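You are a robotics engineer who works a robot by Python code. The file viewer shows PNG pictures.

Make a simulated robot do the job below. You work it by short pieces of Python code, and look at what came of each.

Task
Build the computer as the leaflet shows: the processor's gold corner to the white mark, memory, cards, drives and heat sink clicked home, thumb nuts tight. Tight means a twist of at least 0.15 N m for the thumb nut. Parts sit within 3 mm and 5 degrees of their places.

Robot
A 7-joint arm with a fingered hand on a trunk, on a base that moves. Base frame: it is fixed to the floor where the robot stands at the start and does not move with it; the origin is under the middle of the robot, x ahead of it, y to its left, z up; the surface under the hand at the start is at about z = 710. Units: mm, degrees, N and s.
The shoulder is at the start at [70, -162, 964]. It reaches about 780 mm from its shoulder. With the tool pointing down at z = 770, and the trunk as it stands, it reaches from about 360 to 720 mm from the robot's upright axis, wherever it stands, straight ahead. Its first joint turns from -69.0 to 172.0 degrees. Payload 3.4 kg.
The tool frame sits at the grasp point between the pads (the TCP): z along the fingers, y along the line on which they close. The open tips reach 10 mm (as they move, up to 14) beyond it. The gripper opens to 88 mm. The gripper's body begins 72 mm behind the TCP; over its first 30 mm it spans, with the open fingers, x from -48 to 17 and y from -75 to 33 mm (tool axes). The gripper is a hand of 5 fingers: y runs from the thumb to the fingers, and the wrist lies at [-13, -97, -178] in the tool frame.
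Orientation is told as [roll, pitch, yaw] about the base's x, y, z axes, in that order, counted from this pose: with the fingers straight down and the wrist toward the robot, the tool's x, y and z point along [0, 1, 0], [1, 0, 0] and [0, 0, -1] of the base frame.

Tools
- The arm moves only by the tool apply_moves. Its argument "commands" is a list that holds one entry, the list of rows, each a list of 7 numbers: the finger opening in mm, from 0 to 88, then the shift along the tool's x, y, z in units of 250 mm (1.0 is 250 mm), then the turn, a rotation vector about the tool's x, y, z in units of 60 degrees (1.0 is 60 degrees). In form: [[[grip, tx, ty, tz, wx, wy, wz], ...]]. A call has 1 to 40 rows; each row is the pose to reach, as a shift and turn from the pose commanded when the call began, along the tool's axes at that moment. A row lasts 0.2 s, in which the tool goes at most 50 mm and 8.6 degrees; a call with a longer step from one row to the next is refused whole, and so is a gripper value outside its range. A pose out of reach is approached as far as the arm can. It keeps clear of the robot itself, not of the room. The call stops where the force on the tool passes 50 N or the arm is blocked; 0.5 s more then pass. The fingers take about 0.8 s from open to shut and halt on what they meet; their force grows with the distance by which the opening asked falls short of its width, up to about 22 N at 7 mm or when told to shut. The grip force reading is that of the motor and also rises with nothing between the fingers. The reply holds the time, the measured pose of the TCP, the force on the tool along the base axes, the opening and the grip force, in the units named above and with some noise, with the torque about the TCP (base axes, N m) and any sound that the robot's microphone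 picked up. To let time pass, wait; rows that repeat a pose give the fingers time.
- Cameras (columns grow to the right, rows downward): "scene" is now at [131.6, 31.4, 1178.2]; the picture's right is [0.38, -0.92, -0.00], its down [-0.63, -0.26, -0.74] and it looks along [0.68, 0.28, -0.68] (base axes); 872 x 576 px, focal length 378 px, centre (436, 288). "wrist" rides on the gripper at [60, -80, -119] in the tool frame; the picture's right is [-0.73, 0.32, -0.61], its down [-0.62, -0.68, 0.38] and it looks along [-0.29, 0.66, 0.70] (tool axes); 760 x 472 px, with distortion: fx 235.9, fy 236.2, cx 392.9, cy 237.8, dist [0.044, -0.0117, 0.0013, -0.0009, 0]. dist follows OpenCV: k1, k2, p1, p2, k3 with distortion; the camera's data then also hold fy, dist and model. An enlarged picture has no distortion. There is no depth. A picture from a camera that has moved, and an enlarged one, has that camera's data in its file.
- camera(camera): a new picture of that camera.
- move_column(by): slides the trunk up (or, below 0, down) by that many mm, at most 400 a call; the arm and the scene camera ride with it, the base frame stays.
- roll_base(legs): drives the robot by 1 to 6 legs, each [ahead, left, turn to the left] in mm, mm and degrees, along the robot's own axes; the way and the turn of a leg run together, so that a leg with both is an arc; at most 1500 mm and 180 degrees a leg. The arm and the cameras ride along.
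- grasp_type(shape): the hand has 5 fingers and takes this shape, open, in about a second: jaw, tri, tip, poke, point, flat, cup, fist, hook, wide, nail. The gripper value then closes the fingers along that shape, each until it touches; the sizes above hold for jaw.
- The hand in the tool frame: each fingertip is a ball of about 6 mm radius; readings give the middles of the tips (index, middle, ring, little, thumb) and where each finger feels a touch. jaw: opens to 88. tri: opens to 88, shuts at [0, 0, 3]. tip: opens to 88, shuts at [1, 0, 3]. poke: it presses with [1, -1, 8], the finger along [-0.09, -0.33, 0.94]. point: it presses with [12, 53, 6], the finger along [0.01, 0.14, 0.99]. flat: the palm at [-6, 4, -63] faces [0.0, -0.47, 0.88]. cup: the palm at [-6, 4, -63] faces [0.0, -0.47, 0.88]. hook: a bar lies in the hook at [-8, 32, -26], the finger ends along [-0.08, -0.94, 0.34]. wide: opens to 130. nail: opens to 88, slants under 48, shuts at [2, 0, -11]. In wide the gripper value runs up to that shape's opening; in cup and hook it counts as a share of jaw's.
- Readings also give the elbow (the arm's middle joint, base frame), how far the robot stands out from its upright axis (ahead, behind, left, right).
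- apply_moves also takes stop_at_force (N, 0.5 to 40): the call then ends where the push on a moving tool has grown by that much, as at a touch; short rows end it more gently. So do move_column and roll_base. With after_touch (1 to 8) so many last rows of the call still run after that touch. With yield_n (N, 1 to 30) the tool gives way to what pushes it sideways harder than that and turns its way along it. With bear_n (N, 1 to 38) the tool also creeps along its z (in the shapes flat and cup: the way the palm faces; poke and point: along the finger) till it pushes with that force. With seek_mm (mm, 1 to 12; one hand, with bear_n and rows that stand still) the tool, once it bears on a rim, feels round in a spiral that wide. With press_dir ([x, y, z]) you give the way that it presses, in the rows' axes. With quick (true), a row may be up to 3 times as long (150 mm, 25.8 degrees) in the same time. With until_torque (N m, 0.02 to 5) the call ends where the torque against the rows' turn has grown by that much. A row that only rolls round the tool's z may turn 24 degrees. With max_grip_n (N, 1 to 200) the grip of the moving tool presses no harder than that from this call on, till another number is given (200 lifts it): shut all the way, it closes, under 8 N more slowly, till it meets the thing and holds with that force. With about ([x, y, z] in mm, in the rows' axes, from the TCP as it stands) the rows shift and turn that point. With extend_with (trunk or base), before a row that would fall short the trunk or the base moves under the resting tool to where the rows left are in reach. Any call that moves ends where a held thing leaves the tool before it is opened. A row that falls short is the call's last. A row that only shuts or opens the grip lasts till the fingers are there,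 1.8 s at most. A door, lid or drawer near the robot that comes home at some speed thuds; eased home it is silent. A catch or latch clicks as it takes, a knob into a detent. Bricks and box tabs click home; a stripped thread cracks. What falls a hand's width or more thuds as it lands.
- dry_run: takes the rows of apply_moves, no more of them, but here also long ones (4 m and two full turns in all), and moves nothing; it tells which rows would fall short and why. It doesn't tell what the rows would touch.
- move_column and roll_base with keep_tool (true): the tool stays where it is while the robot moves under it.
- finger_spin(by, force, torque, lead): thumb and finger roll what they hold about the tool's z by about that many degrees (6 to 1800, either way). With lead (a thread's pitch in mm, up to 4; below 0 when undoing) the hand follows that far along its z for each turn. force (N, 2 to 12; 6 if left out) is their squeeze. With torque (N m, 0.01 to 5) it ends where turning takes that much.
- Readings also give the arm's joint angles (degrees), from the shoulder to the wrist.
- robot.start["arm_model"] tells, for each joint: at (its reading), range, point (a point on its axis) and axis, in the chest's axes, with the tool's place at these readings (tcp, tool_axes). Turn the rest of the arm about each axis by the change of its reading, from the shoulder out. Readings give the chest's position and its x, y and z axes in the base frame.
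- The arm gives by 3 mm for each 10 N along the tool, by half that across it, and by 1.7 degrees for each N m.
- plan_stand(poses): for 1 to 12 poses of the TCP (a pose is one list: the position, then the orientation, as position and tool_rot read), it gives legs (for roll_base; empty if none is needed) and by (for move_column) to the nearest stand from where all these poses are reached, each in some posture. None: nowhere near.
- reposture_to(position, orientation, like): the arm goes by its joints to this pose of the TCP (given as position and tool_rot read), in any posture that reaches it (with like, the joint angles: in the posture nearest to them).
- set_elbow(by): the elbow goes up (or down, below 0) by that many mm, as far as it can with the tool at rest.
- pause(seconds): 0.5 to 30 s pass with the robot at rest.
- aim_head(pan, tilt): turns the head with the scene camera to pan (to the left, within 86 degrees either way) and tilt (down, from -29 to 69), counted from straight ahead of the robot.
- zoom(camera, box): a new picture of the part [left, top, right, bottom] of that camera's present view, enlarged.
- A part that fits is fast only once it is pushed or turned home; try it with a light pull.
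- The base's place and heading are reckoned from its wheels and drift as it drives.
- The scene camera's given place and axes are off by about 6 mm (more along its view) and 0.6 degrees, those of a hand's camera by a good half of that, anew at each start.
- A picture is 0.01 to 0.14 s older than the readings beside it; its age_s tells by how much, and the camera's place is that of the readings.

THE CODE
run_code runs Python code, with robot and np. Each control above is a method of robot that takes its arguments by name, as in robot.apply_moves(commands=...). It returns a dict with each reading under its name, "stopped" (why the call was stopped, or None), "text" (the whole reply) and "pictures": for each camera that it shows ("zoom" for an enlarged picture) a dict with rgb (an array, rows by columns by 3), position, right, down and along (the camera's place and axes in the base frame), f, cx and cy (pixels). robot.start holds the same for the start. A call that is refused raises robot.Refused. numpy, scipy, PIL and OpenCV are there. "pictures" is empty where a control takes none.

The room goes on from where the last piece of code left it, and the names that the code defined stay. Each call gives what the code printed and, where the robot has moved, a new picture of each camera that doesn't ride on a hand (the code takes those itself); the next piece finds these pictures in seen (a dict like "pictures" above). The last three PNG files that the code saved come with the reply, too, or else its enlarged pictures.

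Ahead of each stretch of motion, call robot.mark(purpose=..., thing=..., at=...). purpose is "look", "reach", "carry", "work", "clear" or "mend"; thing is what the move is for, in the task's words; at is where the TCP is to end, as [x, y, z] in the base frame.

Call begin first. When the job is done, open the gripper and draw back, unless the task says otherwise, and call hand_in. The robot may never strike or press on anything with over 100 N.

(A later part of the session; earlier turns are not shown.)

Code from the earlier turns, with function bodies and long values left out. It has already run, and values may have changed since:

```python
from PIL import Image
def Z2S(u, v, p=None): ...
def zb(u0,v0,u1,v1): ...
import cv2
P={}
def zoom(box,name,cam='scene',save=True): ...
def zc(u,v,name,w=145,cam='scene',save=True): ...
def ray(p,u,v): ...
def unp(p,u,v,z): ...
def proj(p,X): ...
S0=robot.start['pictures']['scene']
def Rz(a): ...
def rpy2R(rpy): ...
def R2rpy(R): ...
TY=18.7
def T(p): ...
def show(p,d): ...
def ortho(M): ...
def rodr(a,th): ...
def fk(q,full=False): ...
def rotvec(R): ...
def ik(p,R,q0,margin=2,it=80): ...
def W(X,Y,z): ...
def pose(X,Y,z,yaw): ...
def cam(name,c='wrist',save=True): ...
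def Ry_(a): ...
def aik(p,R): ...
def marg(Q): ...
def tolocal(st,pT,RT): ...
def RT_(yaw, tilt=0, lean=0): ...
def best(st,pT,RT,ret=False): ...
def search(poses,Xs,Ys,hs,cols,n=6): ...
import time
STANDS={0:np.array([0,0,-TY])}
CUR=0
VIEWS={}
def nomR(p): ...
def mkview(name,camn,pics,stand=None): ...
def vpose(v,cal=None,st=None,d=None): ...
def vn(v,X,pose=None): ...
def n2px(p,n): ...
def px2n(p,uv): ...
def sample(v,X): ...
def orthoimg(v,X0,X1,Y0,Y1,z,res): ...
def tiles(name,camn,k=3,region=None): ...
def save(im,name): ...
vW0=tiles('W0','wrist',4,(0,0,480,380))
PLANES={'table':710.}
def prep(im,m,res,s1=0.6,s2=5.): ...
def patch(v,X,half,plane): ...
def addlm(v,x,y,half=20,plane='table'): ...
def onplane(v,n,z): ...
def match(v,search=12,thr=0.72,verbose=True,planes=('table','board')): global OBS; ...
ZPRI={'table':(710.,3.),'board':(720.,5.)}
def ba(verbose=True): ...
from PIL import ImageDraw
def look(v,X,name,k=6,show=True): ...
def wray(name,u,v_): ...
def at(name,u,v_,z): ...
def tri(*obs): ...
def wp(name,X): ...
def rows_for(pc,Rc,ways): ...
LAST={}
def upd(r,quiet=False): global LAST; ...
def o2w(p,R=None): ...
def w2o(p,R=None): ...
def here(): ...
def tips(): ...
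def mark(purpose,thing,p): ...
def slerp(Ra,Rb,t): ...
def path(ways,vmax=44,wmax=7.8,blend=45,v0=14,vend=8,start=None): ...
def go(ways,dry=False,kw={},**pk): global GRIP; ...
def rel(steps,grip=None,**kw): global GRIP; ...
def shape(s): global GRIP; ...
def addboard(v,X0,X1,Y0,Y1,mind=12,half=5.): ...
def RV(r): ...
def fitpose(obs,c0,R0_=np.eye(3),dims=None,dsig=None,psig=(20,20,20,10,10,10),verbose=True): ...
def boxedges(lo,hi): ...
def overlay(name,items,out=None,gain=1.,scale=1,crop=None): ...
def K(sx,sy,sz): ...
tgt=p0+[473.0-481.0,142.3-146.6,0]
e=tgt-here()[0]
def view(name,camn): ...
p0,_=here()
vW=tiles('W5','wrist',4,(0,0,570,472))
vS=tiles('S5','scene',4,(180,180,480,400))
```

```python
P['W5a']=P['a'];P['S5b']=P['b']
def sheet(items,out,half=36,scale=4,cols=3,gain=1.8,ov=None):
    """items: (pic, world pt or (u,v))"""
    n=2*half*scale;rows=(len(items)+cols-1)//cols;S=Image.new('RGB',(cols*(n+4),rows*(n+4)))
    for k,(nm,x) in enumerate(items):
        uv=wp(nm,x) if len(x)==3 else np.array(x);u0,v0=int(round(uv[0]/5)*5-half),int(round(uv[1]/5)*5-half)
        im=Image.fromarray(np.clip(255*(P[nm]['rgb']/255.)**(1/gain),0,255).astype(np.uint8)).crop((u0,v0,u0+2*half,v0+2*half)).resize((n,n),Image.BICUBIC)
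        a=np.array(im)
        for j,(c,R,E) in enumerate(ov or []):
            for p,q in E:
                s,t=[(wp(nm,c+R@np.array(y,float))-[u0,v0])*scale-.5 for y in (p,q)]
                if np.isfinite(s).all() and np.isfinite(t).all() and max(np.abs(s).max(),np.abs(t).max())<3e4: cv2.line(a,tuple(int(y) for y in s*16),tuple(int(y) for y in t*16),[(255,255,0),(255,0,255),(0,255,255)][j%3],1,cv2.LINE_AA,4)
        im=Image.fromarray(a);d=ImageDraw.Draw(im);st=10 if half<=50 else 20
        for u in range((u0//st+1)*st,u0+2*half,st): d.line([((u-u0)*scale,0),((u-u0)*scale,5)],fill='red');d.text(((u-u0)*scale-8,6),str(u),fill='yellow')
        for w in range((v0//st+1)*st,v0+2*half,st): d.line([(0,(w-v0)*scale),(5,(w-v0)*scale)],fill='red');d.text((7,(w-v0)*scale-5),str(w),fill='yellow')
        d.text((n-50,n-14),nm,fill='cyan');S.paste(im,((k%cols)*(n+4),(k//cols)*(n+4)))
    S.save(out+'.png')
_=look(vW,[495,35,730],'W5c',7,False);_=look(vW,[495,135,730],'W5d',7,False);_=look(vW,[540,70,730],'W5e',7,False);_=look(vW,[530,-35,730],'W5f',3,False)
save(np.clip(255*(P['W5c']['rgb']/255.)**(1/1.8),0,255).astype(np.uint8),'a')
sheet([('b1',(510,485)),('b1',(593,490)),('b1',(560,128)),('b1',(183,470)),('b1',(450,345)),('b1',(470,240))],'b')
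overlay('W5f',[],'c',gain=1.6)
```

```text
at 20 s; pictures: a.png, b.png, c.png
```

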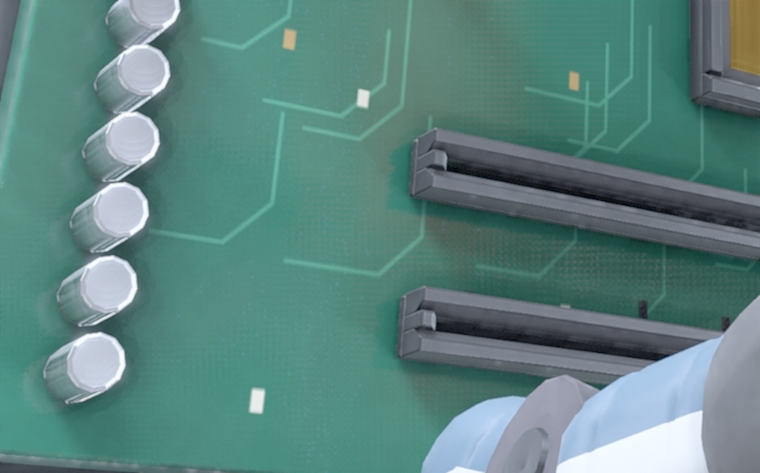

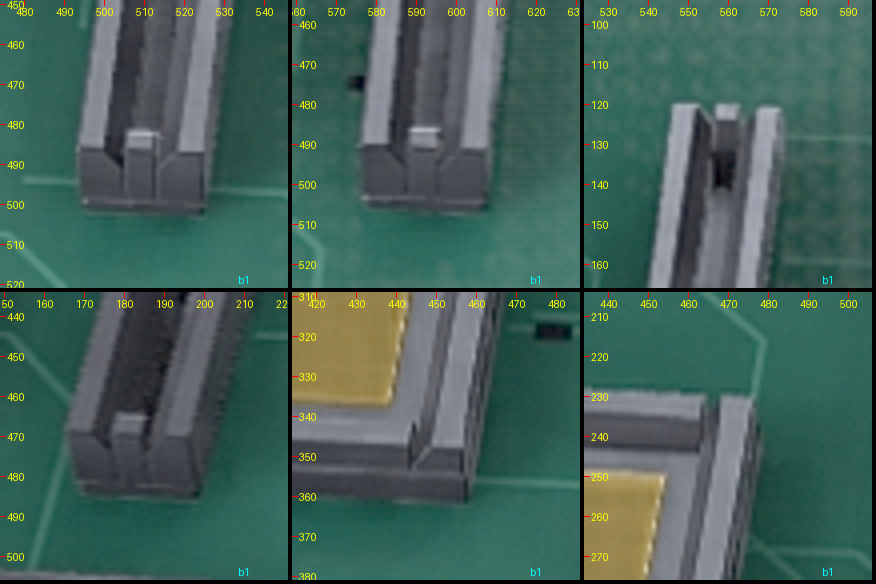

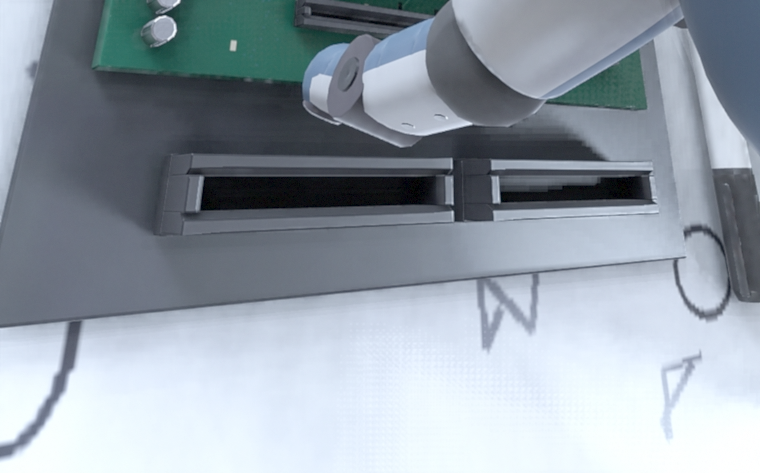

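```python
# dims: 0 slotL,1 slotW,2 slot top z,3 y inner,4 y outer,5 socket size,6 socket top z,7 stud x,8 stud top z  (z from the board's top)
def SL(i,sx,sy,top=1): return lambda d:np.array([sx*d[0]/2,[d[4],d[3],-d[3],-d[4]][i]+sy*d[1]/2,d[2]*top])
def SO(sx,sy,top=1): return lambda d:np.array([sx*d[5]/2,sy*d[5]/2,d[6]*top])
def ST(sx,top=1): return lambda d:np.array([sx*d[7],0,d[8]*top])
BOBS=[('b1',494,485.5,SL(2,-1,1)),('W5c',436,128,SL(2,-1,1)),('b1',525.5,487,SL(2,-1,-1)),('W5c',431,179,SL(2,-1,-1)),('b1',546.5,120,SL(2,1,1)),('b1',573,121,SL(2,1,-1)),
('b1',577,489.5,SL(3,-1,1)),('W5c',424,286,SL(3,-1,1)),('b1',608,490.5,SL(3,-1,-1)),('W5c',419,339,SL(3,-1,-1)),('b1',165.5,468.5,SL(1,-1,1)),('b1',196.5,470,SL(1,-1,-1)),('b1',525.5,502.5,SL(2,-1,-1,0)),('W5c',411,198,SL(2,-1,-1,0)),
('b1',457,348,SO(-1,-1)),('b1',476,230.5,SO(1,-1)),('b1',290,341,SO(-1,1)),('b1',319,224,SO(1,1)),('b1',458,361.5,SO(-1,-1,0)),('W5c',692,103,SO(-1,-1,0)),
('b1',333,439,ST(-1)),('W5a',214,104,ST(-1)),('S5b',370,429.5,ST(-1)),('b1',419,43,ST(1)),('S5b',196,110,SL(0,1,1)),('S5b',116,487,SL(0,-1,1))]
def fitboard(verbose=True):
    global BC,BR,BD
    BC,BR,BD=fitpose(BOBS,np.array([563,78,PLANES['board']]),dims=[138,8.2,7,42,63,45,6,76,30],dsig=[5,1,3,2,2,3,3,3,8],psig=(20,20,.02,.01,.01,3),verbose=verbose)
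fitboard()
def boardedges():
    d=BD;E=[]
    for y in (d[4],d[3],-d[3],-d[4]): E+=boxedges([-d[0]/2,y-d[1]/2,0],[d[0]/2,y+d[1]/2,d[2]])
    E+=boxedges([-d[5]/2,-d[5]/2,0],[d[5]/2,d[5]/2,d[6]])
    return E+[([s*d[7],0,0],[s*d[7],0,d[8]]) for s in (1,-1)]
overlay('b1',[(BC,BR,boardedges())],'a',gain=1.5);overlay('W5a',[(BC,BR,boardedges())],'b',gain=1.5)
S0['view']='S0';P['S0']=S0;P['W0']=vW0['pics'][0];P['W0']['view']='W0'
x=at('S0',505,243,PLANES['table']);print('leaflet foot',x)
C,d=wray('S0',518.5,87.5);print('leaflet top',C+d*(x[1]-C[1])/d[1])
save(np.clip(255*(orthoimg(vW0,740,1000,-340,-60,PLANES['table'],.4)[0]/255.)**1.3,0,255).astype(np.uint8),'c')
```

```text
c [569.8  87.3 727.7] rot [-0.0, 0.0, -0.23] dims [139.5   7.8   6.5  41.8  62.7  45.2   5.3  76.1  29.1] sd [0.24, 0.11, 0.02, 0.01, 0.01, 0.08, 0.32, 0.19, 0.29, 0.13, 0.16, 0.27, 0.36, 0.23, 0.34] res [0.6 0.6 1.2 4.5 0.3 0.1 1.  0.7 1.4 6.2 0.6 0.1 1.1 1.6 0.5 0.7 0.6 0.4 0.4 1.4 0.9 0.9 0.4 0.9 0.8 0.4]
leaflet foot [ 797.7 -109.8  711.7]
leaflet top [ 905.5 -109.8  983.8]
at 20 s; pictures: a.png, b.png, c.png
```

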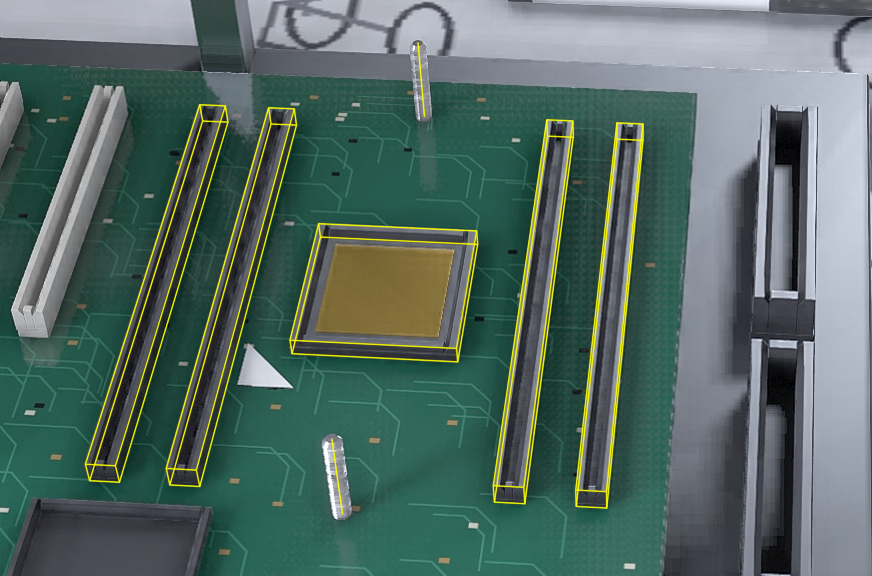

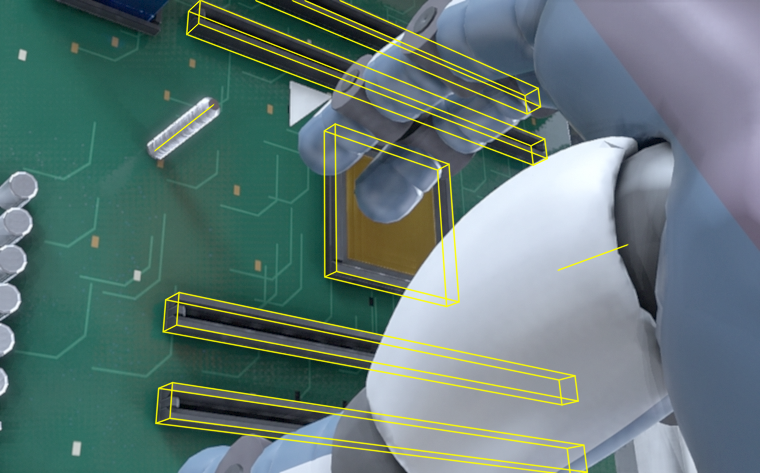

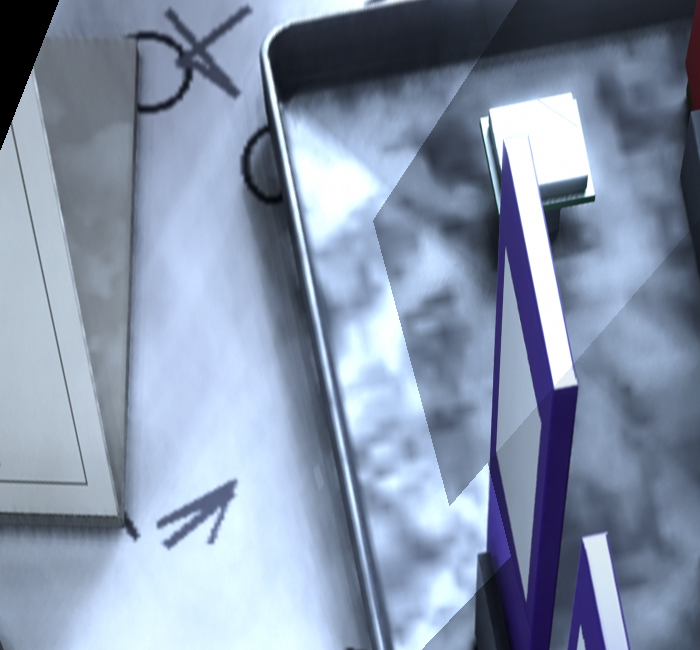

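```python
ZPRI['table']=(710.,0.6);ZPRI['board']=(726.,3.)
_=ba();fitboard()
ENV={'leaflet':([892,98,710],0,[195,428,275]),'rail':([672,222,710],0,[22,165,150]),'d1':([722,-263,713],11,[72,8,101]),'d2':([613,-284,713],11,[72,8,101]),'fan':([737,-356,713],11,[82,26,81]),
 'cooler':([700,-470,713],11,[88,80,110]),'m1':([888,-343,713],11,[134,8,36]),'m2':([896,-386,713],11,[134,8,36]),'m3':([905,-429,713],11,[134,8,36]),'m4':([915,-471,713],11,[134,8,36])}
HAND=[([-13,-97,-178],48),([-13,-64,-134],46),([-13,-37,-98],42),([-13,-10,-70],35),([63,-88,-127],26),([35,-85,-140],15),([0,-48,-70],22),([0,-40,-35],13),([0,30,-55],18),([3,42,-30],12),([-10,42,-30],12),([0,15,0],12),([0,-15,0],12),([-28,10,-45],18)]
def clear(pts,skip=(),extra=[]):
    worst={}
    for p,R,*_ in pts:
        for i,(c,r) in enumerate(HAND+extra):
            x=p+R@np.array(c,float)
            for k,(o,yaw,d) in ENV.items():
                if k in skip: continue
                y=Rz(-yaw)@(x-o)-[0,0,d[2]/2];dist=np.linalg.norm(np.maximum(np.abs(y)-np.array(d)/2,0))-r
                if dist<worst.get(k,(40,))[0]: worst[k]=(round(dist),i)
    return worst
def stand_now():
    c=o2w(LAST['chest position'])[0];return (c[0],c[1],LAST['robot x, y, heading'][2]+STANDS[CUR][2],c[2]-964.3)
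def base_now():
    b=LAST['robot x, y, heading'];c=o2w([b[0],b[1],0])[0];return np.array([c[0],c[1],b[2]+STANDS[CUR][2]])
def twist(goal):
    b=base_now();th=np.radians(goal[2]-b[2]);d=(Rz(-b[2])@[goal[0]-b[0],goal[1]-b[1],0])
    k=1 if abs(th)<1e-4 else (th/2)/np.sin(th/2);t=k*Rz(-np.degrees(th)/2)@d
    return [float(t[0]),float(t[1]),float(goal[2]-b[2])]
def arc(leg,s,b=None):
    b=base_now() if b is None else b;th=np.radians(leg[2]*s);k=1 if abs(th)<1e-4 else np.sin(th/2)/(th/2)
    d=Rz(b[2]+np.degrees(th)/2)@[leg[0]*s*k,leg[1]*s*k,0];return np.array([b[0]+d[0],b[1]+d[1],b[2]+leg[2]*s])
cands={'cpuA':([913,-271,725],RT_(-79)),'cpuAup':([900,-275,850],RT_(-79)),'cpuA2':([570,87,735],RT_(90)),'m4':([916,-472,745],RT_(101,-12)),'m4up':([900,-472,860],RT_(101,-12)),'m1':([890,-345,745],RT_(101,-12)),'s1':([570,150,760],RT_(90,-12)),'s4':([570,25,760],RT_(90,-12)),'mid':([700,-200,870],RT_(10))}
print(list(cands))
for st in [(238,-400,68,140),(238,-400,68,110),(240,-410,70,130),(245,-420,70,140),(245,-400,62,140)]: print(st,[int(best(st,*v)) for v in cands.values()])
leg=twist([242,-412,69]);print(leg)
for z in (800,930): print([(arc(leg,s).round().tolist(),int(best((*arc(leg,s),130),[490,29,z],RT_(65)))) for s in (0,.25,.5,.75,1)])
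print(clear([([913,-271,725],RT_(-79))]))
```

```text
scene [-1.52, -3.87, -1.87, 0.09, -0.13, 0.19] sd [0.49, 0.47, 0.7, 0.06, 0.08, 0.09]
wrist [2.72, -0.9, -6.64, -0.15, 0.04, -0.02] sd [0.49, 0.47, 0.43, 0.08, 0.06, 0.09]
{'table': (np.float64(710.4), [0.54]), 'board': (np.float64(726.43), [0.55])} {}
  W3 23 med 0.2 d [0.3, 0.54, 0.01, 0.0, -0.0, -0.02]
  S3 55 med 0.1 d [-0.09, 0.03, -0.08, -0.0, 0.0, -0.01]
  W5 47 med 0.2 d [-0.46, -0.51, 0.04, 0.03, -0.04, 0.1]
  S5 80 med 0.1 d [0.08, 0.03, -0.06, 0.0, 0.0, 0.0]
c [570.3  87.3 726.4] rot [-0.0, 0.0, -0.27] dims [139.6   7.8   6.5  41.9  62.8  45.2   5.3  76.1  29.1] sd [0.24, 0.11, 0.02, 0.01, 0.01, 0.08, 0.32, 0.19, 0.29, 0.13, 0.16, 0.27, 0.36, 0.23, 0.34] res [0.6 0.6 1.2 4.5 0.3 0.1 1.  0.7 1.4 6.2 0.6 0.1 1.1 1.6 0.5 0.7 0.5 0.4 0.4 1.4 0.9 0.9 0.4 0.9 0.8 0.4]
['cpuA', 'cpuAup', 'cpuA2', 'm4', 'm4up', 'm1', 's1', 's4', 'mid']
(238, -400, 68, 140) [17, 18, 43, 14, 15, 25, 38, 30, 6]
(238, -400, 68, 110) [18, 17, 40, 14, 14, 22, 37, 29, 5]
(240, -410, 70, 130) [17, 17, 43, 14, 16, 23, 38, 30, 5]
(245, -420, 70, 140) [17, 17, 44, 17, 18, 25, 38, 31, 7]
(245, -400, 62, 140) [16, 17, 44, 17, 19, 34, 38, 29, 7]
[50.07959174799012, -519.2595008158077, 87.7]
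[([1.0, -6.0, -19.0], 27), ([-4.0, -135.0, 3.0], 34), ([40.0, -257.0, 25.0], 37), ([126.0, -354.0, 47.0], 29), ([242.0, -412.0, 69.0], 18)]
[([1.0, -6.0, -19.0], 28), ([-4.0, -135.0, 3.0], 34), ([40.0, -257.0, 25.0], 35), ([126.0, -354.0, 47.0], 26), ([242.0, -412.0, 69.0], 19)]
{'leaflet': (14, 0), 'm1': (9, 10)}
at 20 s; pictures: none, as the robot has not moved
```

```python
mark('reach','processor',[490,29,930])
upd(robot.aim_head(pan=-44,tilt=50))
upd(robot.move_column(by=130))
vS=view('S6','scene');P['S6']=vS['pics'][0];P['S6']['view']='S6'
E=[]
for s in (0,.25,.5,.75,1):
    c=arc(leg,s);a=np.radians(np.arange(0,361,15));pts=np.c_[c[0]+261*np.cos(a),c[1]+261*np.sin(a),0*a];E+=list(zip(pts,pts[1:]))
overlay('S6',[(np.zeros(3),np.eye(3),E)],'a')
```

```text
t21.4 p [488.3  27.6 799.3] rpy [ 0.1 -0.2 65. ] F [ 0.1 -0.8  0.3] M [0.02, -0.02, 0.0] w 55.4 gf 0.1 q [97, 6, -96, 85, 102, -49, -6] | 
t23.6 p [490.   28.2 928.6] rpy [ 0.1 -0.1 65. ] F [-0.6 -0.8 -0.5] M [-0.0, -0.01, 0.02] w 55.4 gf 0.0 q [97, 6, -96, 85, 101, -48, -6] |
at 24 s; pictures: scene, a.png
```

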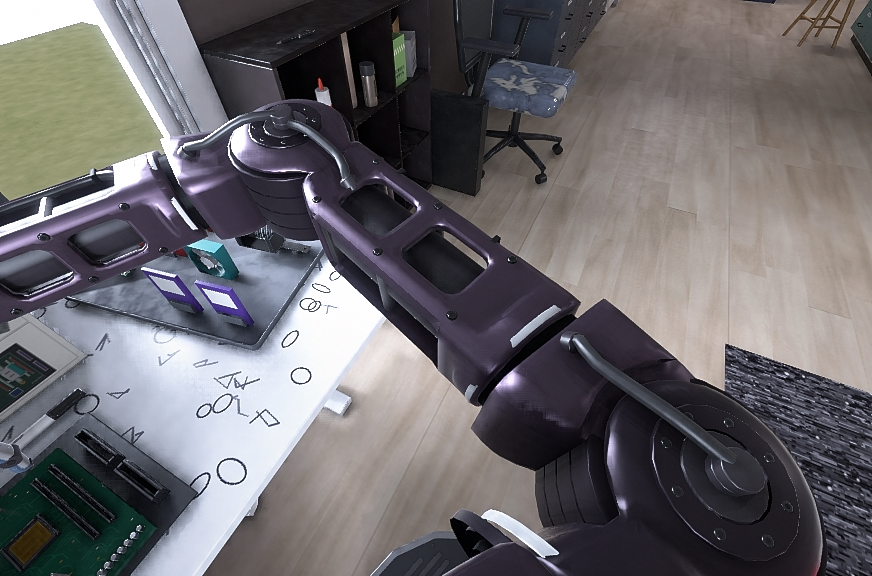

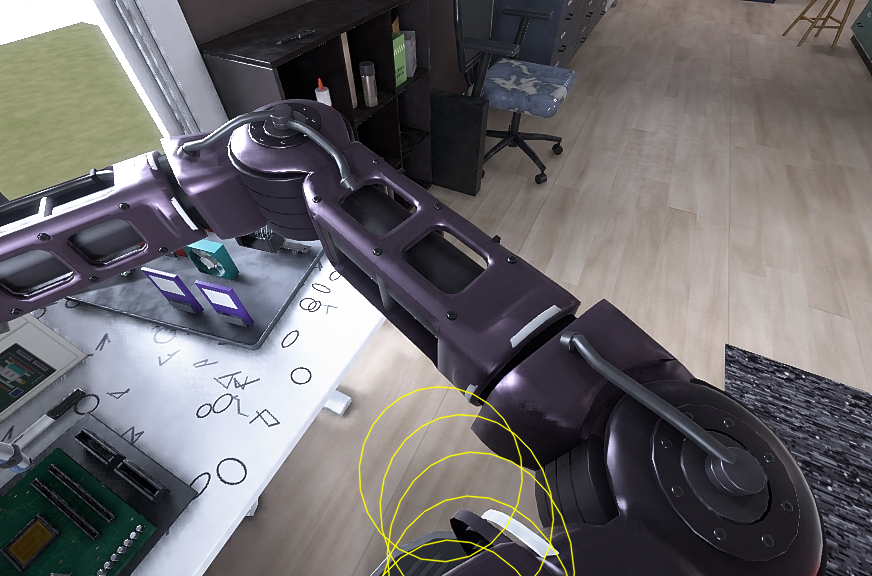

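```python
def newstand():
    global CUR
    n=max(STANDS)+1;STANDS[n]=STANDS[CUR].copy();CUR=n
leg=twist([242,-412,69])
r=robot.roll_base(legs=[leg],keep_tool=True);newstand();upd(r);print(base_now(),stand_now(),r['elbow'],r['stands out'])
vS=tiles('S7','scene',3);vW=tiles('W7','wrist',3,(0,0,500,472))
for v in (vS,vW): match(v,search=25,planes=('table',),thr=.75)
```

```text
t36.3 p [481.1  32.1 929.7] rpy [ 0.1 -0.2 65.8] F [0.6 0.8 0. ] M [0.03, -0.01, 0.02] w 55.4 gf 0.1 q [112, 36, -113, 120, 62, -72, 95] | cut short: leg 1
[ 236.1 -407.8   70.1] (np.float64(239.1779132227318), np.float64(-407.4950991440503), np.float64(70.1), np.float64(124.60000000000014)) [684.2, 0.4, 1177.2] [554.0, 261.0, 261.0, 394.0]
S7 matched 15 ('median', array([-5.5,  5.5]), 'sd', array([4.5, 4. ]))
W7 matched 8 ('median', array([-18.6,   8.4]), 'sd', array([5. , 3.2]))
at 36 s; pictures: scene, 197_zoom.png, 198_zoom.png, 199_zoom.png
```

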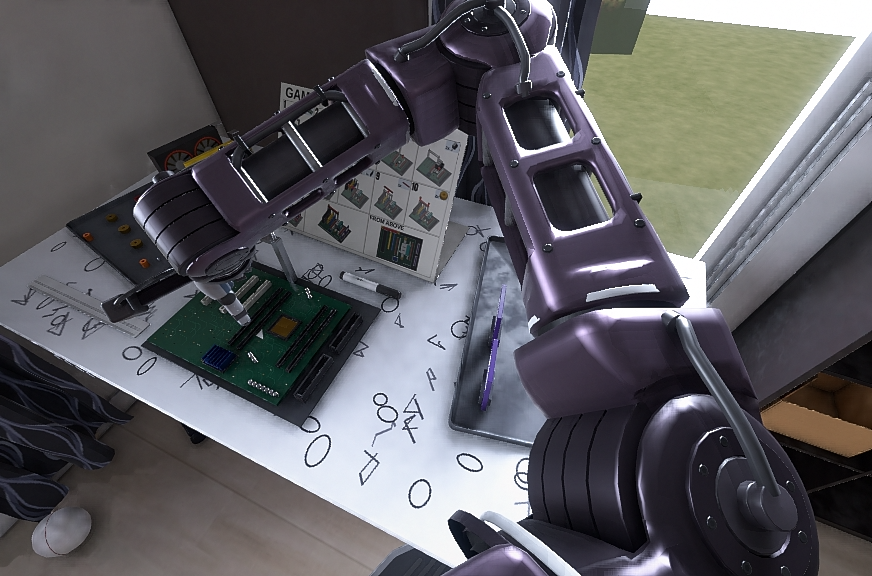

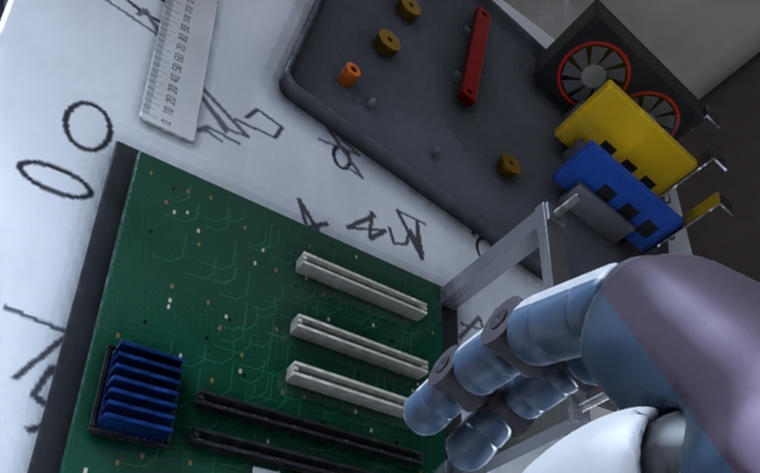

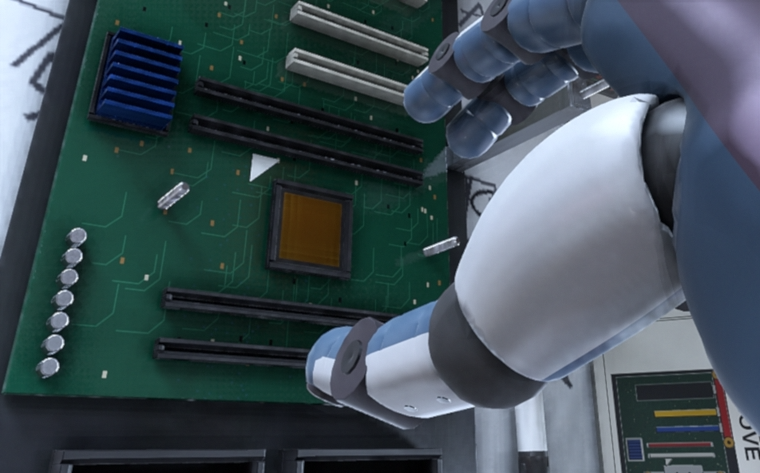

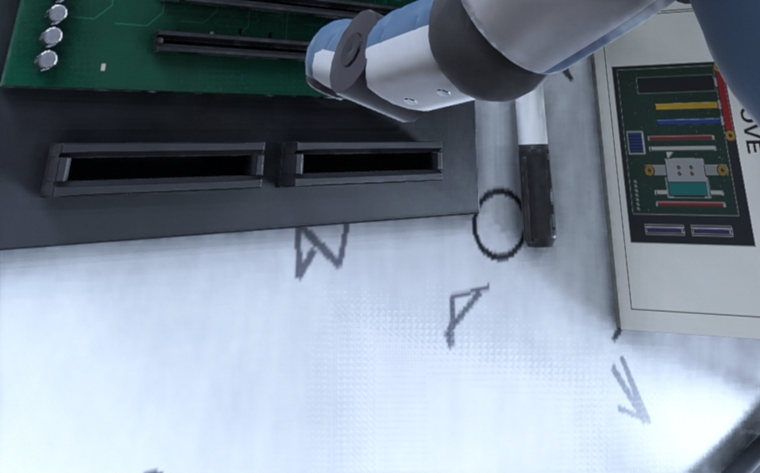

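```python
print(r['text'][-420:],r['stopped'])
def blank(): Image.new('L',(8,8)).save('n.png')
_=ba(False)
for v in (vS,vW): match(v,search=4)
_=ba();fitboard(False);print(BC,base_now(),stand_now(),here()[0],R2rpy(here()[1]))
st=stand_now();print([int(best(st,*v)) for v in cands.values()])
_=look(vS,[690,-275,770],'S7a',5)
```

```text
.7], [0.2, -34.1, 2.7]]
joint angles: [111.9, 36.2, -113.0, 120.0, 61.8, -72.2, 94.8]
elbow: [684.2, 0.4, 1177.2]
trunk travel left (down, up): [-575.0, 365.0]
robot x, y, heading: [354.4, -310.6, 88.8]
stands out: [554.0, 261.0, 261.0, 394.0]
chest position: [357.2, -309.3, 1088.9]
chest axes: [[0.0267, 0.9996, -0.0009], [-0.9996, 0.0267, 0.0016], [0.0016, 0.0009, 1.0]]
head pan, tilt: [-44.0, 49.9]
cut short: leg 1 None
S7 matched 64 ('median', array([-0., -0.]), 'sd', array([0. , 0.1]))
W7 matched 61 ('median', array([-0. ,  0.1]), 'sd', array([0.1, 0.1]))
scene [-1.44, -4.03, -2.69, 0.08, -0.19, 0.13] sd [0.38, 0.42, 0.61, 0.05, 0.07, 0.06]
wrist [2.98, -1.18, -6.4, -0.1, 0.0, -0.07] sd [0.45, 0.38, 0.42, 0.06, 0.05, 0.07]
{'table': (np.float64(710.18), [0.52]), 'board': (np.float64(726.24), [0.52])} {1: [10.97, 6.84, -20.21]}
  W5 47 med 0.2 d [-0.51, -0.52, -0.12, 0.03, -0.03, 0.1]
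  S5 80 med 0.1 d [0.09, -0.0, -0.02, 0.0, 0.01, 0.01]
  S7 64 med 0.2 d [-0.13, 0.11, -0.17, -0.01, -0.06, -0.03]
  W7 61 med 0.3 d [0.01, 0.21, 0.31, 0.0, -0.03, -0.03]
[570.6  88.  726.2] [ 236.2 -407.1   68.6] (np.float64(239.32210682499363), np.float64(-406.8160867099687), np.float64(68.58968887703344), np.float64(124.60000000000014)) [492.8  26.3 929.7] [ 0.1 -0.2 64.3]
[17, 17, 42, 15, 15, 24, 38, 30, 6]
at 36 s; pictures: S7a.png
```

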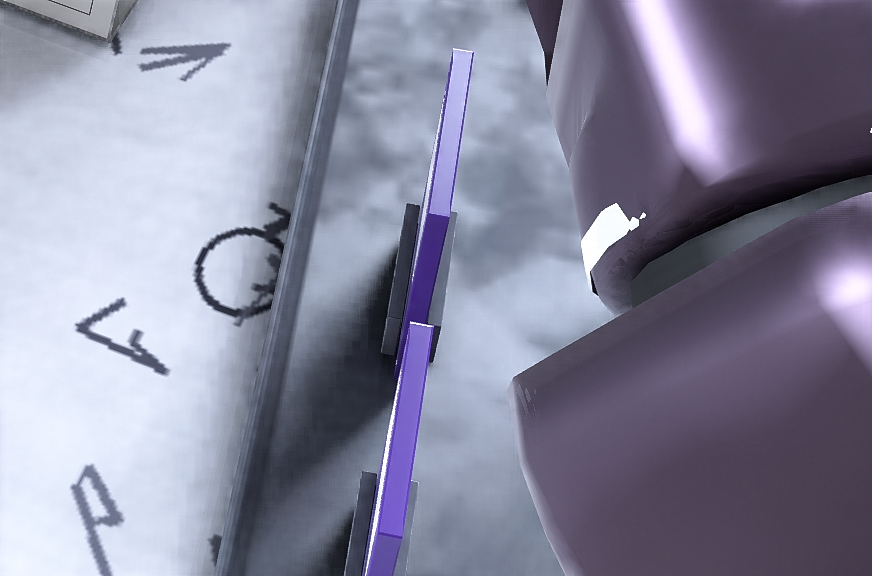

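```python
P['W0c']=P['wc']
cs=[tri(('r1',162,205),('wc',271,63)),tri(('r1',294,250),('wc',454,306)),tri(('r1',171,201),('wc',292,67)),tri(('r1',251,196),('wc',448,165)),tri(('r1',286,238),('wc',447,272))];print(np.array(cs))
CPU=(cs[0][:3]+cs[1][:3])/2;print(CPU)
ways=[([700,-190,905],RT_(0)),([860,-272,850],RT_(-70)),([CPU[0],CPU[1],765],RT_(-79))]
pts=path(ways);print(len(pts),clear(pts))
for p,R,g in pts[::3]+pts[-1:]: print(p,R2rpy(R)[2].round(),best(st,p,R,True))
go(ways,dry=True)
```

```text
[[ 925.3 -251.4  725.6    0. ]
 [ 896.4 -295.1  725.2    0.2]
 [ 926.5 -254.8  726.9    0. ]
 [ 930.  -285.5  728.3    0.3]
 [ 897.7 -291.4  729.3    0. ]]
[ 910.9 -273.3  725.4]
22 {'leaflet': (1, 4), 'm1': (36, 11)}
[504.6  13.9 928.3] 61.0 (np.float64(17.509796982132258), array([ 123.5,   33.4, -128.1,  122.2,   64. ,  -63.5,  103.5]))
[572.6 -57.  920.2] 40.0 (np.float64(8.437859127682202), array([-48. , 138.6,  39.9, 132.1,  63.7, -70.5, 120.1]))
[ 645.9 -133.5  911.5] 17.0 (np.float64(7.542626643966173), array([-33.3, 136.3,  16.1, 136.5,  65.4, -67.8, 134.6]))
[ 713.4 -196.6  900.3] -6.0 (np.float64(11.572125801486663), array([-25.5, 133.3,  -0.9, 132.4,  69.5, -67.1, 141.4]))
[ 765.5 -223.6  882.5] -29.0 (np.float64(13.420264977025539), array([-29.9, 132.4,  -4.7, 119.9,  80. , -67.6, 146.5]))
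[ 817.4 -250.2  864.6] -51.0 (np.float64(18.606555450517885), array([ 107.2,   -4.4,  119.1,  103. , -136.7,  -31.2,   54.2]))
[ 876.9 -272.3  821.4] -73.0 (np.float64(25.669114072652704), array([  90.6,    8.3,  109.9,   76.6, -133.5,  -55.3,   75.5]))
[ 910.9 -273.3  765. ] -79.0 (np.float64(19.29489498066517), array([  83.8,   20.8,  118.5,   53. , -142.9,  -61.7,   93.8]))
[ 910.9 -273.3  765. ] -79.0 (np.float64(19.29489498066517), array([  83.8,   20.8,  118.5,   53. , -142.9,  -61.7,   93.8]))
22 rows: would fall short: row 7, 8, 9, 10, 11, 12, 13, 14, 15, 16, 17, 18, 19, 20, 21, 22 (row 7: joint 3, 6 at its end (1 is at the shoulder); short by 13.0 mm and 3.0 degrees; another posture of the arm reaches the last pose; with extend_with the robot looks for a place from which the rows are in reach)
at 36 s; pictures: scene
```

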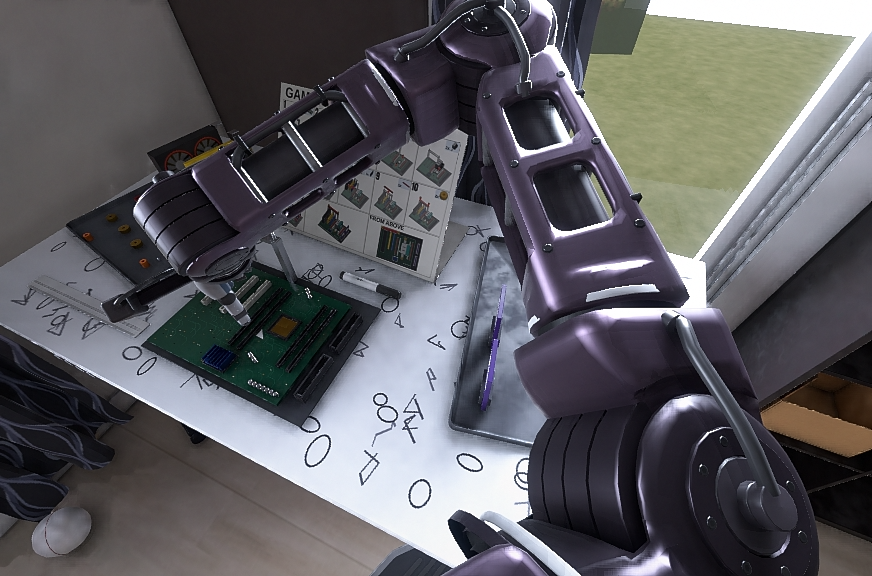

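```python
def sols(st,pT,RT,m0=1):
    p,R=tolocal(st,pT,RT);Q,E=aik(p,R)
    if len(Q)==0: return Q,E
    ok=marg(Q)>m0;return Q[ok],(E[ok]@Rz(st[2]).T+[st[0],st[1],964.3+st[3]])
def listsol(st,pT,RT,step=3):
    Q,E=sols(st,pT,RT)
    for q,e in list(zip(Q,E))[::step]: print('  ',q.round().astype(int),e.round().astype(int),int(marg(q[None])[0]))
for k in ('cpuA','mid','cpuA2','m4','m1'):
    print(k);listsol(st,*cands[k],step=2 if k in('cpuA','mid') else 4)
blank()
```

```text
cpuA
   [  62   20   86   43 -100  -78   90] [ 629 -219  960] 3
   [  66   20   96   43 -111  -73   91] [ 632 -212  974] 7
   [  71   21  106   43 -123  -69   93] [ 636 -209  990] 12
   [  75   23  115   43 -135  -65   97] [ 642 -208 1005] 15
   [  79   25  125   43 -148  -62  101] [ 649 -211 1019] 16
   [  82   27  135   43 -161  -60  106] [ 657 -217 1032] 2
   [  81   56 -132   43   96  -79  137] [ 709 -320 1041] 2
   [ 64  20  91  43  75  75 -90] [ 630 -215  967] 5
   [ 69  21 101  43  63  71 -88] [ 634 -210  982] 10
   [ 73  22 111  43  51  67 -85] [ 639 -208  997] 14
   [ 77  24 120  43  39  63 -81] [ 645 -209 1012] 17
   [ 80  26 130  43  26  61 -77] [ 653 -213 1026] 16
   [ 84  29 140  43  12  59 -72] [ 661 -221 1038] 7
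   [  83   55 -140   43  -78   77  -44] [ 708 -314 1046] 4
mid
   [118 -19 130 138 -36 -37 -90] [ 437 -118 1214] 3
   [ 126  -12  139  138  -24  -31 -108] [ 466 -141 1251] 6
   [ 132   -4  146  138   -6  -28 -131] [ 498 -171 1280] 1
   [122 -16 135 138 149  34  82] [ 451 -128 1234] 6
   [-30 141 -11 138  49 -53 150] [ 649 -341 1282] 5
   [-27 131  -6 138  51 -62 141] [ 675 -377 1254] 6
   [-26 121  -1 138  52 -71 133] [ 696 -409 1218] 6
   [ -30  141  -11  138 -131   53  -30] [ 649 -341 1282] 5
   [ -27  131   -6  138 -129   62  -39] [ 675 -377 1254] 6
   [ -26  121   -1  138 -128   71  -47] [ 696 -409 1218] 6
cpuA2
   [ 29   2   1  85  15 -79 -21] [ 487 -241  833] 1
   [  86   36 -121   85   53  -28   57] [ 661 -216 1056] 26
   [ 68  40 -91  85  51 -42  38] [ 665 -246  993] 39
   [ 50  36 -60  85  45 -55  23] [ 642 -265  929] 26
   [ 37  26 -35  85  36 -66   8] [ 597 -270  876] 14
   [ 30  13 -14  85  25 -75  -8] [ 536 -258  842] 6
   [  93   32 -134   85 -131   21 -110] [ 648 -198 1084] 12
   [  77   39 -106   85 -127   35 -133] [ 666 -232 1025] 36
   [  58   39  -75   85 -131   49 -150] [ 657 -257  960] 22
   [  42   32  -47   85 -139   61 -165] [ 622 -269  900] 7
m4
   [ -37   62   50   43  107  -77 -109] [ 654 -562  977] 3
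   [ -64   74   30   43  156  -63 -122] [ 674 -560 1036] 1
   [ -50   67   40   43  130  -69 -114] [ 662 -567 1007] 11
   [-37  62  50  43 -73  77  71] [ 654 -562  977] 3
   [-64  74  30  43 -24  63  58] [ 674 -560 1036] 1
   [-50  67  40  43 -50  69  66] [ 662 -567 1007] 11
   [ 143  118 -130   43  107  -77 -109] [ 654 -562  977] 3
   [  36   92 -116   43 -150  -64 -143] [ 701 -515 1070] 13
   [ 130  113 -140   43  130  -69 -114] [ 662 -567 1007] 6
   [ 143  118 -130   43  -73   77   71] [ 654 -562  977] 3
   [  36   92 -116   43   30   64   37] [ 701 -515 1070] 16
   [ 130  113 -140   43  -50   69   66] [ 662 -567 1007] 6
m1
   [-20  52  47  70  84 -77 -84] [ 637 -532  919] 4
   [ 106   58  139   70  -97  -66 -162] [ 721 -362 1110] 8
   [ 123   68  144   70 -119  -52 -156] [ 721 -417 1126] 3
   [ 150   78  138   70 -148  -41 -142] [ 714 -473 1119] 8
   [-49  69  36  70 120 -52 -89] [ 666 -562 1008] 16
   [-32  59  41  70  98 -66 -84] [ 648 -554  955] 15
   [ 95  51 132  70  97  77  18] [ 715 -327 1084] 3
   [110  60 140  70  78  62  19] [ 722 -375 1116] 6
   [129  70 144  70  55  49  26] [ 720 -431 1126] 3
   [162  80 132  70  24  40  43] [ 711 -486 1114] 8
   [-44  66  37  70 -66  55  93] [ 661 -562  995] 21
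   [-28  56  43  70 -87  69  97] [ 644 -548  942] 11
   [ -57  112  -36   70 -119  -52 -156] [ 721 -417 1126] 9
   [ -30  102  -42   70 -148  -41 -142] [ 714 -473 1119] 16
   [ 112  104 -141   70  141  -43  -99] [ 681 -553 1048] 6
   [ 136  114 -143   70  114  -55  -87] [ 661 -562  995] 3
   [ 152  124 -137   70   93  -69  -83] [ 644 -548  942] 9
   [-57 112 -36  70  61  52  24] [ 721 -417 1126] 9
   [-30 102 -42  70  32  41  38] [ 714 -473 1119] 36
   [ 47  97 -97  70  -4  38  60] [ 699 -521 1092] 43
   [ 112  104 -141   70  -39   43   81] [ 681 -553 1048] 6
   [ 136  114 -143   70  -66   55   93] [ 661 -562  995] 3
   [ 152  124 -137   70  -87   69   97] [ 644 -548  942] 9
at 36 s; pictures: n.png
```

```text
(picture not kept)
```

```python
def dp(seq,q0=None,m0=0,jump=24,ret=False):
    """seq: list of (stand,p,R). best worst-case joint margin of a continuous posture path"""
    prev=None;hist=[]
    for st_,p,R in seq:
        Q,E=sols(st_,p,R,m0)
        if len(Q): 
            pl=(E-[st_[0],st_[1],0]);ok=(np.hypot(pl[:,0],pl[:,1])>215)&(E[:,2]>860);Q=Q[ok]
        if len(Q)==0: return (-50,None) if ret else -50
        m=marg(Q)
        if prev is None:
            sc=np.where(Q[:,5]<0,m,-40) if q0 is None else np.where(np.abs(Q-q0).max(1)<30,m,-40);bk=None
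        else:
            D=np.abs(Q[:,None]-prev[0][None]).max(2);S=np.where(D<jump,prev[1][None]-D*1e-3,-40);bk=S.argmax(1);sc=np.minimum(m,S.max(1))
        prev=(Q,sc);hist.append((Q,bk))
        if sc.max()<-30: return (-40,None) if ret else -40
    if not ret: return sc.max()
    i=sc.argmax();out=[]
    for Q,bk in hist[::-1]:
        out.append(Q[i]);i=bk[i] if bk is not None else None
    return sc.max(),np.array(out[::-1])
def seqof(st_,start,ways,**k): return [(st_,start[0],start[1])]+[(st_,p,R) for p,R,g in path(ways,start=(np.array(start[0],float),start[1]),v0=44,vend=44,**k)]
t=time.time()
for tl in (-12,-20):
    R1=RT_(101,tl);R2=RT_(90,tl)
    s=([916,-472,745],R1);w=[([905,-472,860],R1),([800,-200,880],RT_(95,tl)),([570,100,850],R2),([570,130,765],R2)]
    base_seq=seqof(None,s,w);res=[]
    for X in (240,260):
      for Y in (-420,-370,-320,-270):
        for h in (25,35,45,55):
          for c in (80,130,180):
            st_=(X,Y,h,c)
            if best(st_,*s)<3 or best(st_,*w[-1])<3: continue
            res.append((round(dp([(st_,p,R) for _,p,R in base_seq])),st_))
    res.sort(reverse=True);print(tl,res[:10],time.time()-t)
blank()
```

```text
-12 [(19, (260, -370, 45, 180)), (19, (260, -420, 55, 80)), (17, (260, -420, 55, 180)), (17, (240, -420, 55, 180)), (15, (260, -320, 45, 130)), (15, (260, -320, 35, 130)), (15, (260, -370, 45, 130)), (15, (260, -370, 45, 80)), (15, (260, -420, 45, 80)), (15, (240, -420, 45, 80))] 2.276048421859741
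-20 [(22, (240, -370, 45, 180)), (22, (240, -370, 45, 130)), (22, (240, -420, 55, 180)), (21, (260, -370, 45, 180)), (21, (260, -420, 55, 180)), (20, (260, -320, 45, 180)), (19, (260, -320, 35, 130)), (19, (240, -320, 35, 130)), (18, (260, -320, 35, 180)), (18, (260, -370, 45, 130))] 5.239477872848511
at 36 s; pictures: n.png
```

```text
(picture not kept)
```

```python
t=time.time()
for tl in (0,10,18):
    R1=RT_(-79,tl);R2=RT_(90,tl)
    s=([911,-273,727],R1);w=[([890,-273,850],R1),([780,-200,880],RT_(-20,tl)),([660,0,850],RT_(45,tl)),([570,88,800],R2),([570,88,740],R2)]
    base_seq=seqof(None,s,w);res=[]
    for X in (240,260):
      for Y in (-420,-380,-340,-300,-250,-200,-150):
        for h in (5,15,25,35,45,55):
          for c in (80,130,180):
            st_=(X,Y,h,c)
            if best(st_,*s)<3 or best(st_,*w[-1])<3: continue
            res.append((round(dp([(st_,p,R) for _,p,R in base_seq])),st_))
    res.sort(reverse=True);print(tl,res[:10],[r for r in res if r[1][1]<=-340][:8],time.time()-t)
blank()
```

```text
0 [(3, (240, -150, 25, 180)), (2, (260, -150, 25, 180)), (2, (260, -150, 15, 130)), (2, (260, -150, 5, 80)), (2, (260, -200, 25, 180)), (2, (260, -200, 15, 130)), (2, (260, -250, 35, 180)), (2, (240, -250, 35, 180)), (1, (260, -150, 15, 80)), (1, (260, -200, 25, 130))] [(0, (260, -340, 45, 180)), (-40, (260, -340, 55, 180)), (-40, (260, -340, 55, 130)), (-40, (260, -340, 55, 80)), (-40, (260, -340, 45, 130)), (-40, (260, -340, 45, 80)), (-40, (260, -340, 35, 130)), (-40, (260, -380, 55, 180))] 3.7042605876922607
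10 [(7, (240, -150, 15, 180)), (6, (260, -150, 15, 180)), (6, (260, -150, 5, 130)), (6, (260, -150, 5, 80)), (6, (260, -200, 15, 180)), (6, (240, -150, 15, 130)), (6, (240, -150, 5, 80)), (6, (240, -200, 15, 130)), (5, (260, -150, 15, 130)), (5, (260, -200, 15, 130))] [(2, (260, -340, 35, 180)), (1, (260, -340, 25, 130)), (1, (240, -340, 45, 180)), (0, (260, -380, 45, 180)), (0, (240, -420, 55, 180)), (-40, (260, -340, 55, 180)), (-40, (260, -340, 55, 130)), (-40, (260, -340, 55, 80))] 9.28846025466919
18 [(10, (240, -150, 5, 130)), (9, (260, -150, 5, 180)), (9, (260, -150, 5, 130)), (9, (260, -200, 5, 180)), (9, (240, -200, 5, 130)), (8, (260, -200, 5, 130)), (8, (240, -150, 15, 180)), (8, (240, -150, 5, 80)), (7, (260, -150, 5, 80)), (7, (240, -200, 15, 180))] [(5, (260, -340, 25, 180)), (5, (240, -340, 35, 180)), (4, (260, -340, 25, 130)), (4, (240, -340, 25, 130)), (3, (260, -380, 35, 180)), (3, (240, -380, 45, 180)), (2, (240, -340, 35, 130)), (2, (240, -340, 25, 80))] 15.052027463912964
at 36 s; pictures: n.png
```

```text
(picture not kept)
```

```python
qn=np.array(LAST['joint angles']);pl,Rl=tolocal(stand_now(),*here())
res=[]
for tl in (0,6,10):
  R1=RT_(-79,tl);R2=RT_(90,tl)
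  for st_ in [(X,Y,h,c) for X in (240,250) for Y in (-170,-130,-90) for h in (5,15,25) for c in (125,170,215)]:
    if best(st_,[911,-273,727],R1)<2: continue
    p0=Rz(st_[2])@pl+[st_[0],st_[1],964.3+st_[3]];Rr=Rz(st_[2])@Rl
    w=[([790,-260,890],RT_(-40,tl)),([900,-276,810],R1),([911,-273,727],R1),([895,-276,840],R1),([790,-250,870],RT_(-35,tl)),([660,-20,850],RT_(40,tl)),([570,88,800],R2),([570,88,740],R2)]
    res.append((round(dp(seqof(st_,(p0,Rr),w,blend=5),qn),1),tl,st_))
for tl in (0,6,10): print(sorted([r for r in res if r[1]==tl],reverse=True)[:6])
blank()
```

```text
[(np.float64(4.0), 0, (250, -90, 15, 170)), (np.float64(2.5), 0, (240, -90, 15, 125)), (np.float64(2.1), 0, (250, -90, 15, 125)), (np.float64(2.1), 0, (240, -130, 15, 125)), (np.float64(2.0), 0, (250, -130, 15, 125)), (np.float64(1.8), 0, (250, -90, 25, 215))]
[(np.float64(7.3), 6, (240, -90, 15, 170)), (np.float64(6.5), 6, (250, -90, 15, 170)), (np.float64(6.2), 6, (240, -130, 15, 170)), (np.float64(6.1), 6, (250, -90, 5, 125)), (np.float64(5.8), 6, (250, -130, 15, 170)), (np.float64(5.0), 6, (250, -130, 5, 125))]
[(np.float64(9.9), 10, (250, -90, 5, 170)), (np.float64(8.4), 10, (250, -90, 15, 215)), (np.float64(8.1), 10, (240, -90, 5, 125)), (np.float64(7.7), 10, (250, -90, 5, 125)), (np.float64(7.7), 10, (240, -90, 15, 170)), (np.float64(7.5), 10, (240, -130, 5, 125))]
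at 36 s; pictures: n.png
```

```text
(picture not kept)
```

```python
ims=[]
for n in ('W3','W5','S1'):
    v=VIEWS[n];g=np.arange(330,-330,-2.);G=np.stack(np.broadcast_arrays(g[:,None],g[None,:],330.),-1)+[3,-5,0]
    im,m=sample(v,G@Rz(-TY).T);im=np.ascontiguousarray(np.clip(255*(im/255.)**.6,0,255).astype(np.uint8));cv2.circle(im,(165,165),130,(255,255,0));cv2.circle(im,(165,165),60,(255,0,0));ims.append(im)
save(np.hstack(ims),'a')
```

```text
at 36 s; pictures: a.png
```

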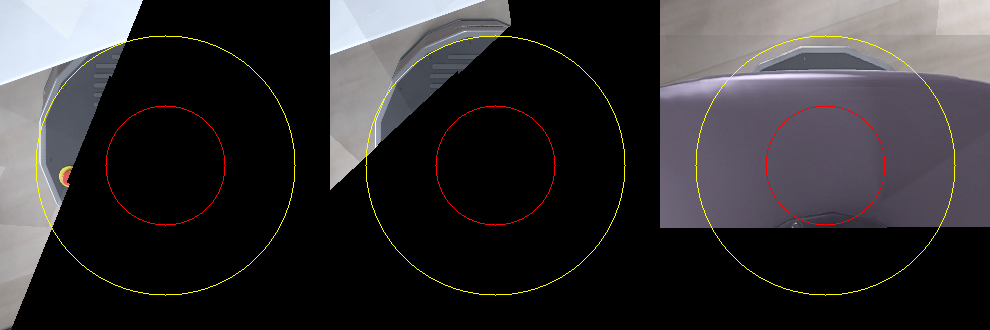

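```python
goal=[239,-95,13];leg=twist(goal);print(leg,[arc(leg,s).round().tolist() for s in (.25,.5,.75)])
pts=[]
for s in np.linspace(0,1,11):
    b=arc(leg,s);pts.append((Rz(b[2])@pl+[b[0],b[1],964.3+170],Rz(b[2])@Rl))
print(clear(pts),pts[-1][0])
assert min([v[0] for v in clear(pts).values()]+[99])>15
mark('reach','processor',pts[-1][0])
upd(robot.move_column(by=45))
r=robot.roll_base(legs=[leg]);newstand();upd(r)
upd(robot.aim_head(pan=-4,tilt=54))
def reloc(name,region=None,k=3):
    v=tiles(name,'scene',k,region);o=match(v,search=25,planes=('table',),thr=.75);ba(False);match(v,search=4);ba();fitboard(False);print('base',base_now(),'tool',here()[0],R2rpy(here()[1]));return v
vS=reloc('S8',(0,150,872,576));blank()
```

```text
[214.28256405124426, 243.9077724361435, -55.58968887703344] [[208.0, -331.0, 55.0], [199.0, -251.0, 41.0], [210.0, -170.0, 27.0]]
{'leaflet': (12, 10)} [739.5 -59.3 975.1]
Traceback (most recent call last):
  File "code44", line 7, in <module>
    assert min([v[0] for v in clear(pts).values()]+[99])>15
           ^^^^^^^^^^^^^^^^^^^^^^^^^^^^^^^^^^^^^^^^^^^^^^^^
AssertionError
at 36 s; pictures: none, as the robot has not moved
```

```python
del ENV['leaflet']
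for i in range(5):
    z0=710+55*i;x0=795+(z0-710)*108/273;x1=990-(z0-710)*80/273
    ENV['leaf%d'%i]=([(x0+x1)/2,98,z0],0,[x1-x0,428,55])
print(clear(pts))
assert min([v[0] for v in clear(pts).values()]+[99])>15
mark('reach','processor',pts[-1][0])
upd(robot.move_column(by=45))
r=robot.roll_base(legs=[leg]);newstand();upd(r)
upd(robot.aim_head(pan=-4,tilt=54))
def reloc(name,region=None,k=3):
    v=tiles(name,'scene',k,region);o=match(v,search=25,planes=('table',),thr=.75);ba(False);match(v,search=4);ba();fitboard(False);print('base',base_now(),'tool',here()[0],R2rpy(here()[1]));return v
vS=reloc('S8',(0,150,872,576));blank()
```

```text
{}
t37.5 p [493.1  26.9 973.2] rpy [ 0.1 -0.2 64.3] F [-0.4  0.1 -0.6] M [0.01, -0.01, 0.0] w 55.4 gf 0.1 q [112, 36, -113, 120, 62, -72, 95] | 
t40.4 p [746.3 -65.1 975. ] rpy [ 0.3 -0.2  8. ] F [ 0.4 -0.6  0.2] M [-0.0, 0.02, -0.02] w 55.4 gf 0.0 q [112, 36, -113, 120, 62, -72, 95] | 
t41.9 p [744.9 -63.3 974.4] rpy [ 0.2 -0.1  8.1] F [ 0.   0.4 -0.1] M [0.01, 0.01, 0.01] w 55.4 gf 0.0 q [112, 36, -113, 120, 62, -72, 95] | 
S8 matched 23 ('median', array([ 1. , -1.4]), 'sd', array([2.9, 1.6]))
S8 matched 89 ('median', array([ 0., -0.]), 'sd', array([0. , 0.1]))
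scene [-1.48, -4.02, -2.61, 0.08, -0.19, 0.13] sd [0.37, 0.41, 0.59, 0.05, 0.06, 0.06]
wrist [2.93, -1.16, -6.4, -0.11, 0.0, -0.07] sd [0.43, 0.38, 0.42, 0.06, 0.05, 0.06]
{'table': (np.float64(710.2), [0.52]), 'board': (np.float64(726.26), [0.52])} {1: [10.96, 6.9, -20.21], 2: [7.94, 2.98, -19.61]}
  S5 80 med 0.1 d [0.09, 0.01, -0.0, 0.0, 0.01, 0.01]
  S7 64 med 0.2 d [-0.14, 0.12, -0.17, -0.01, -0.06, -0.03]
  W7 61 med 0.4 d [0.0, 0.23, 0.32, 0.0, -0.03, -0.03]
  S8 89 med 0.1 d [-0.0, -0.07, -0.1, 0.01, -0.0, 0.0]
base [242.  -92.6  12.5] tool [742.6 -59.5 974.4] [ 0.2 -0.1  8.7]
at 42 s; pictures: scene, n.png
```

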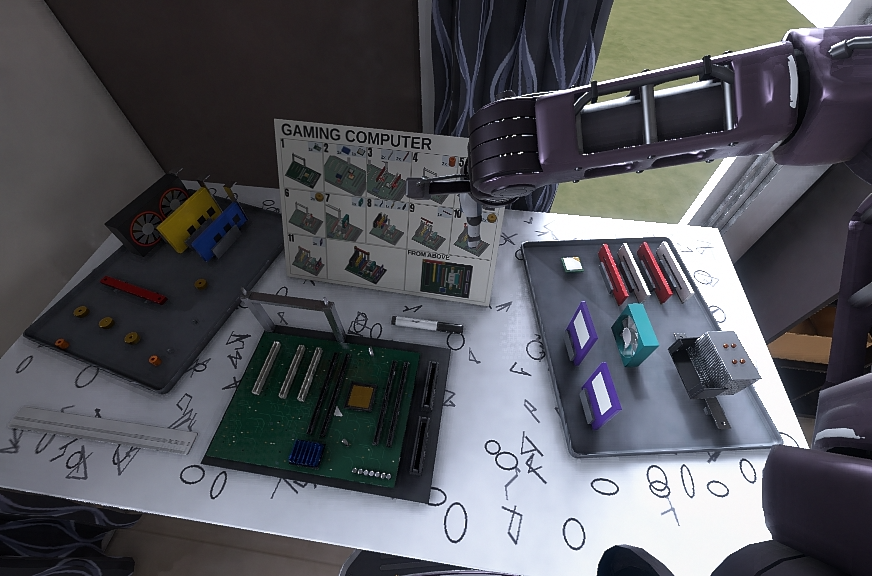

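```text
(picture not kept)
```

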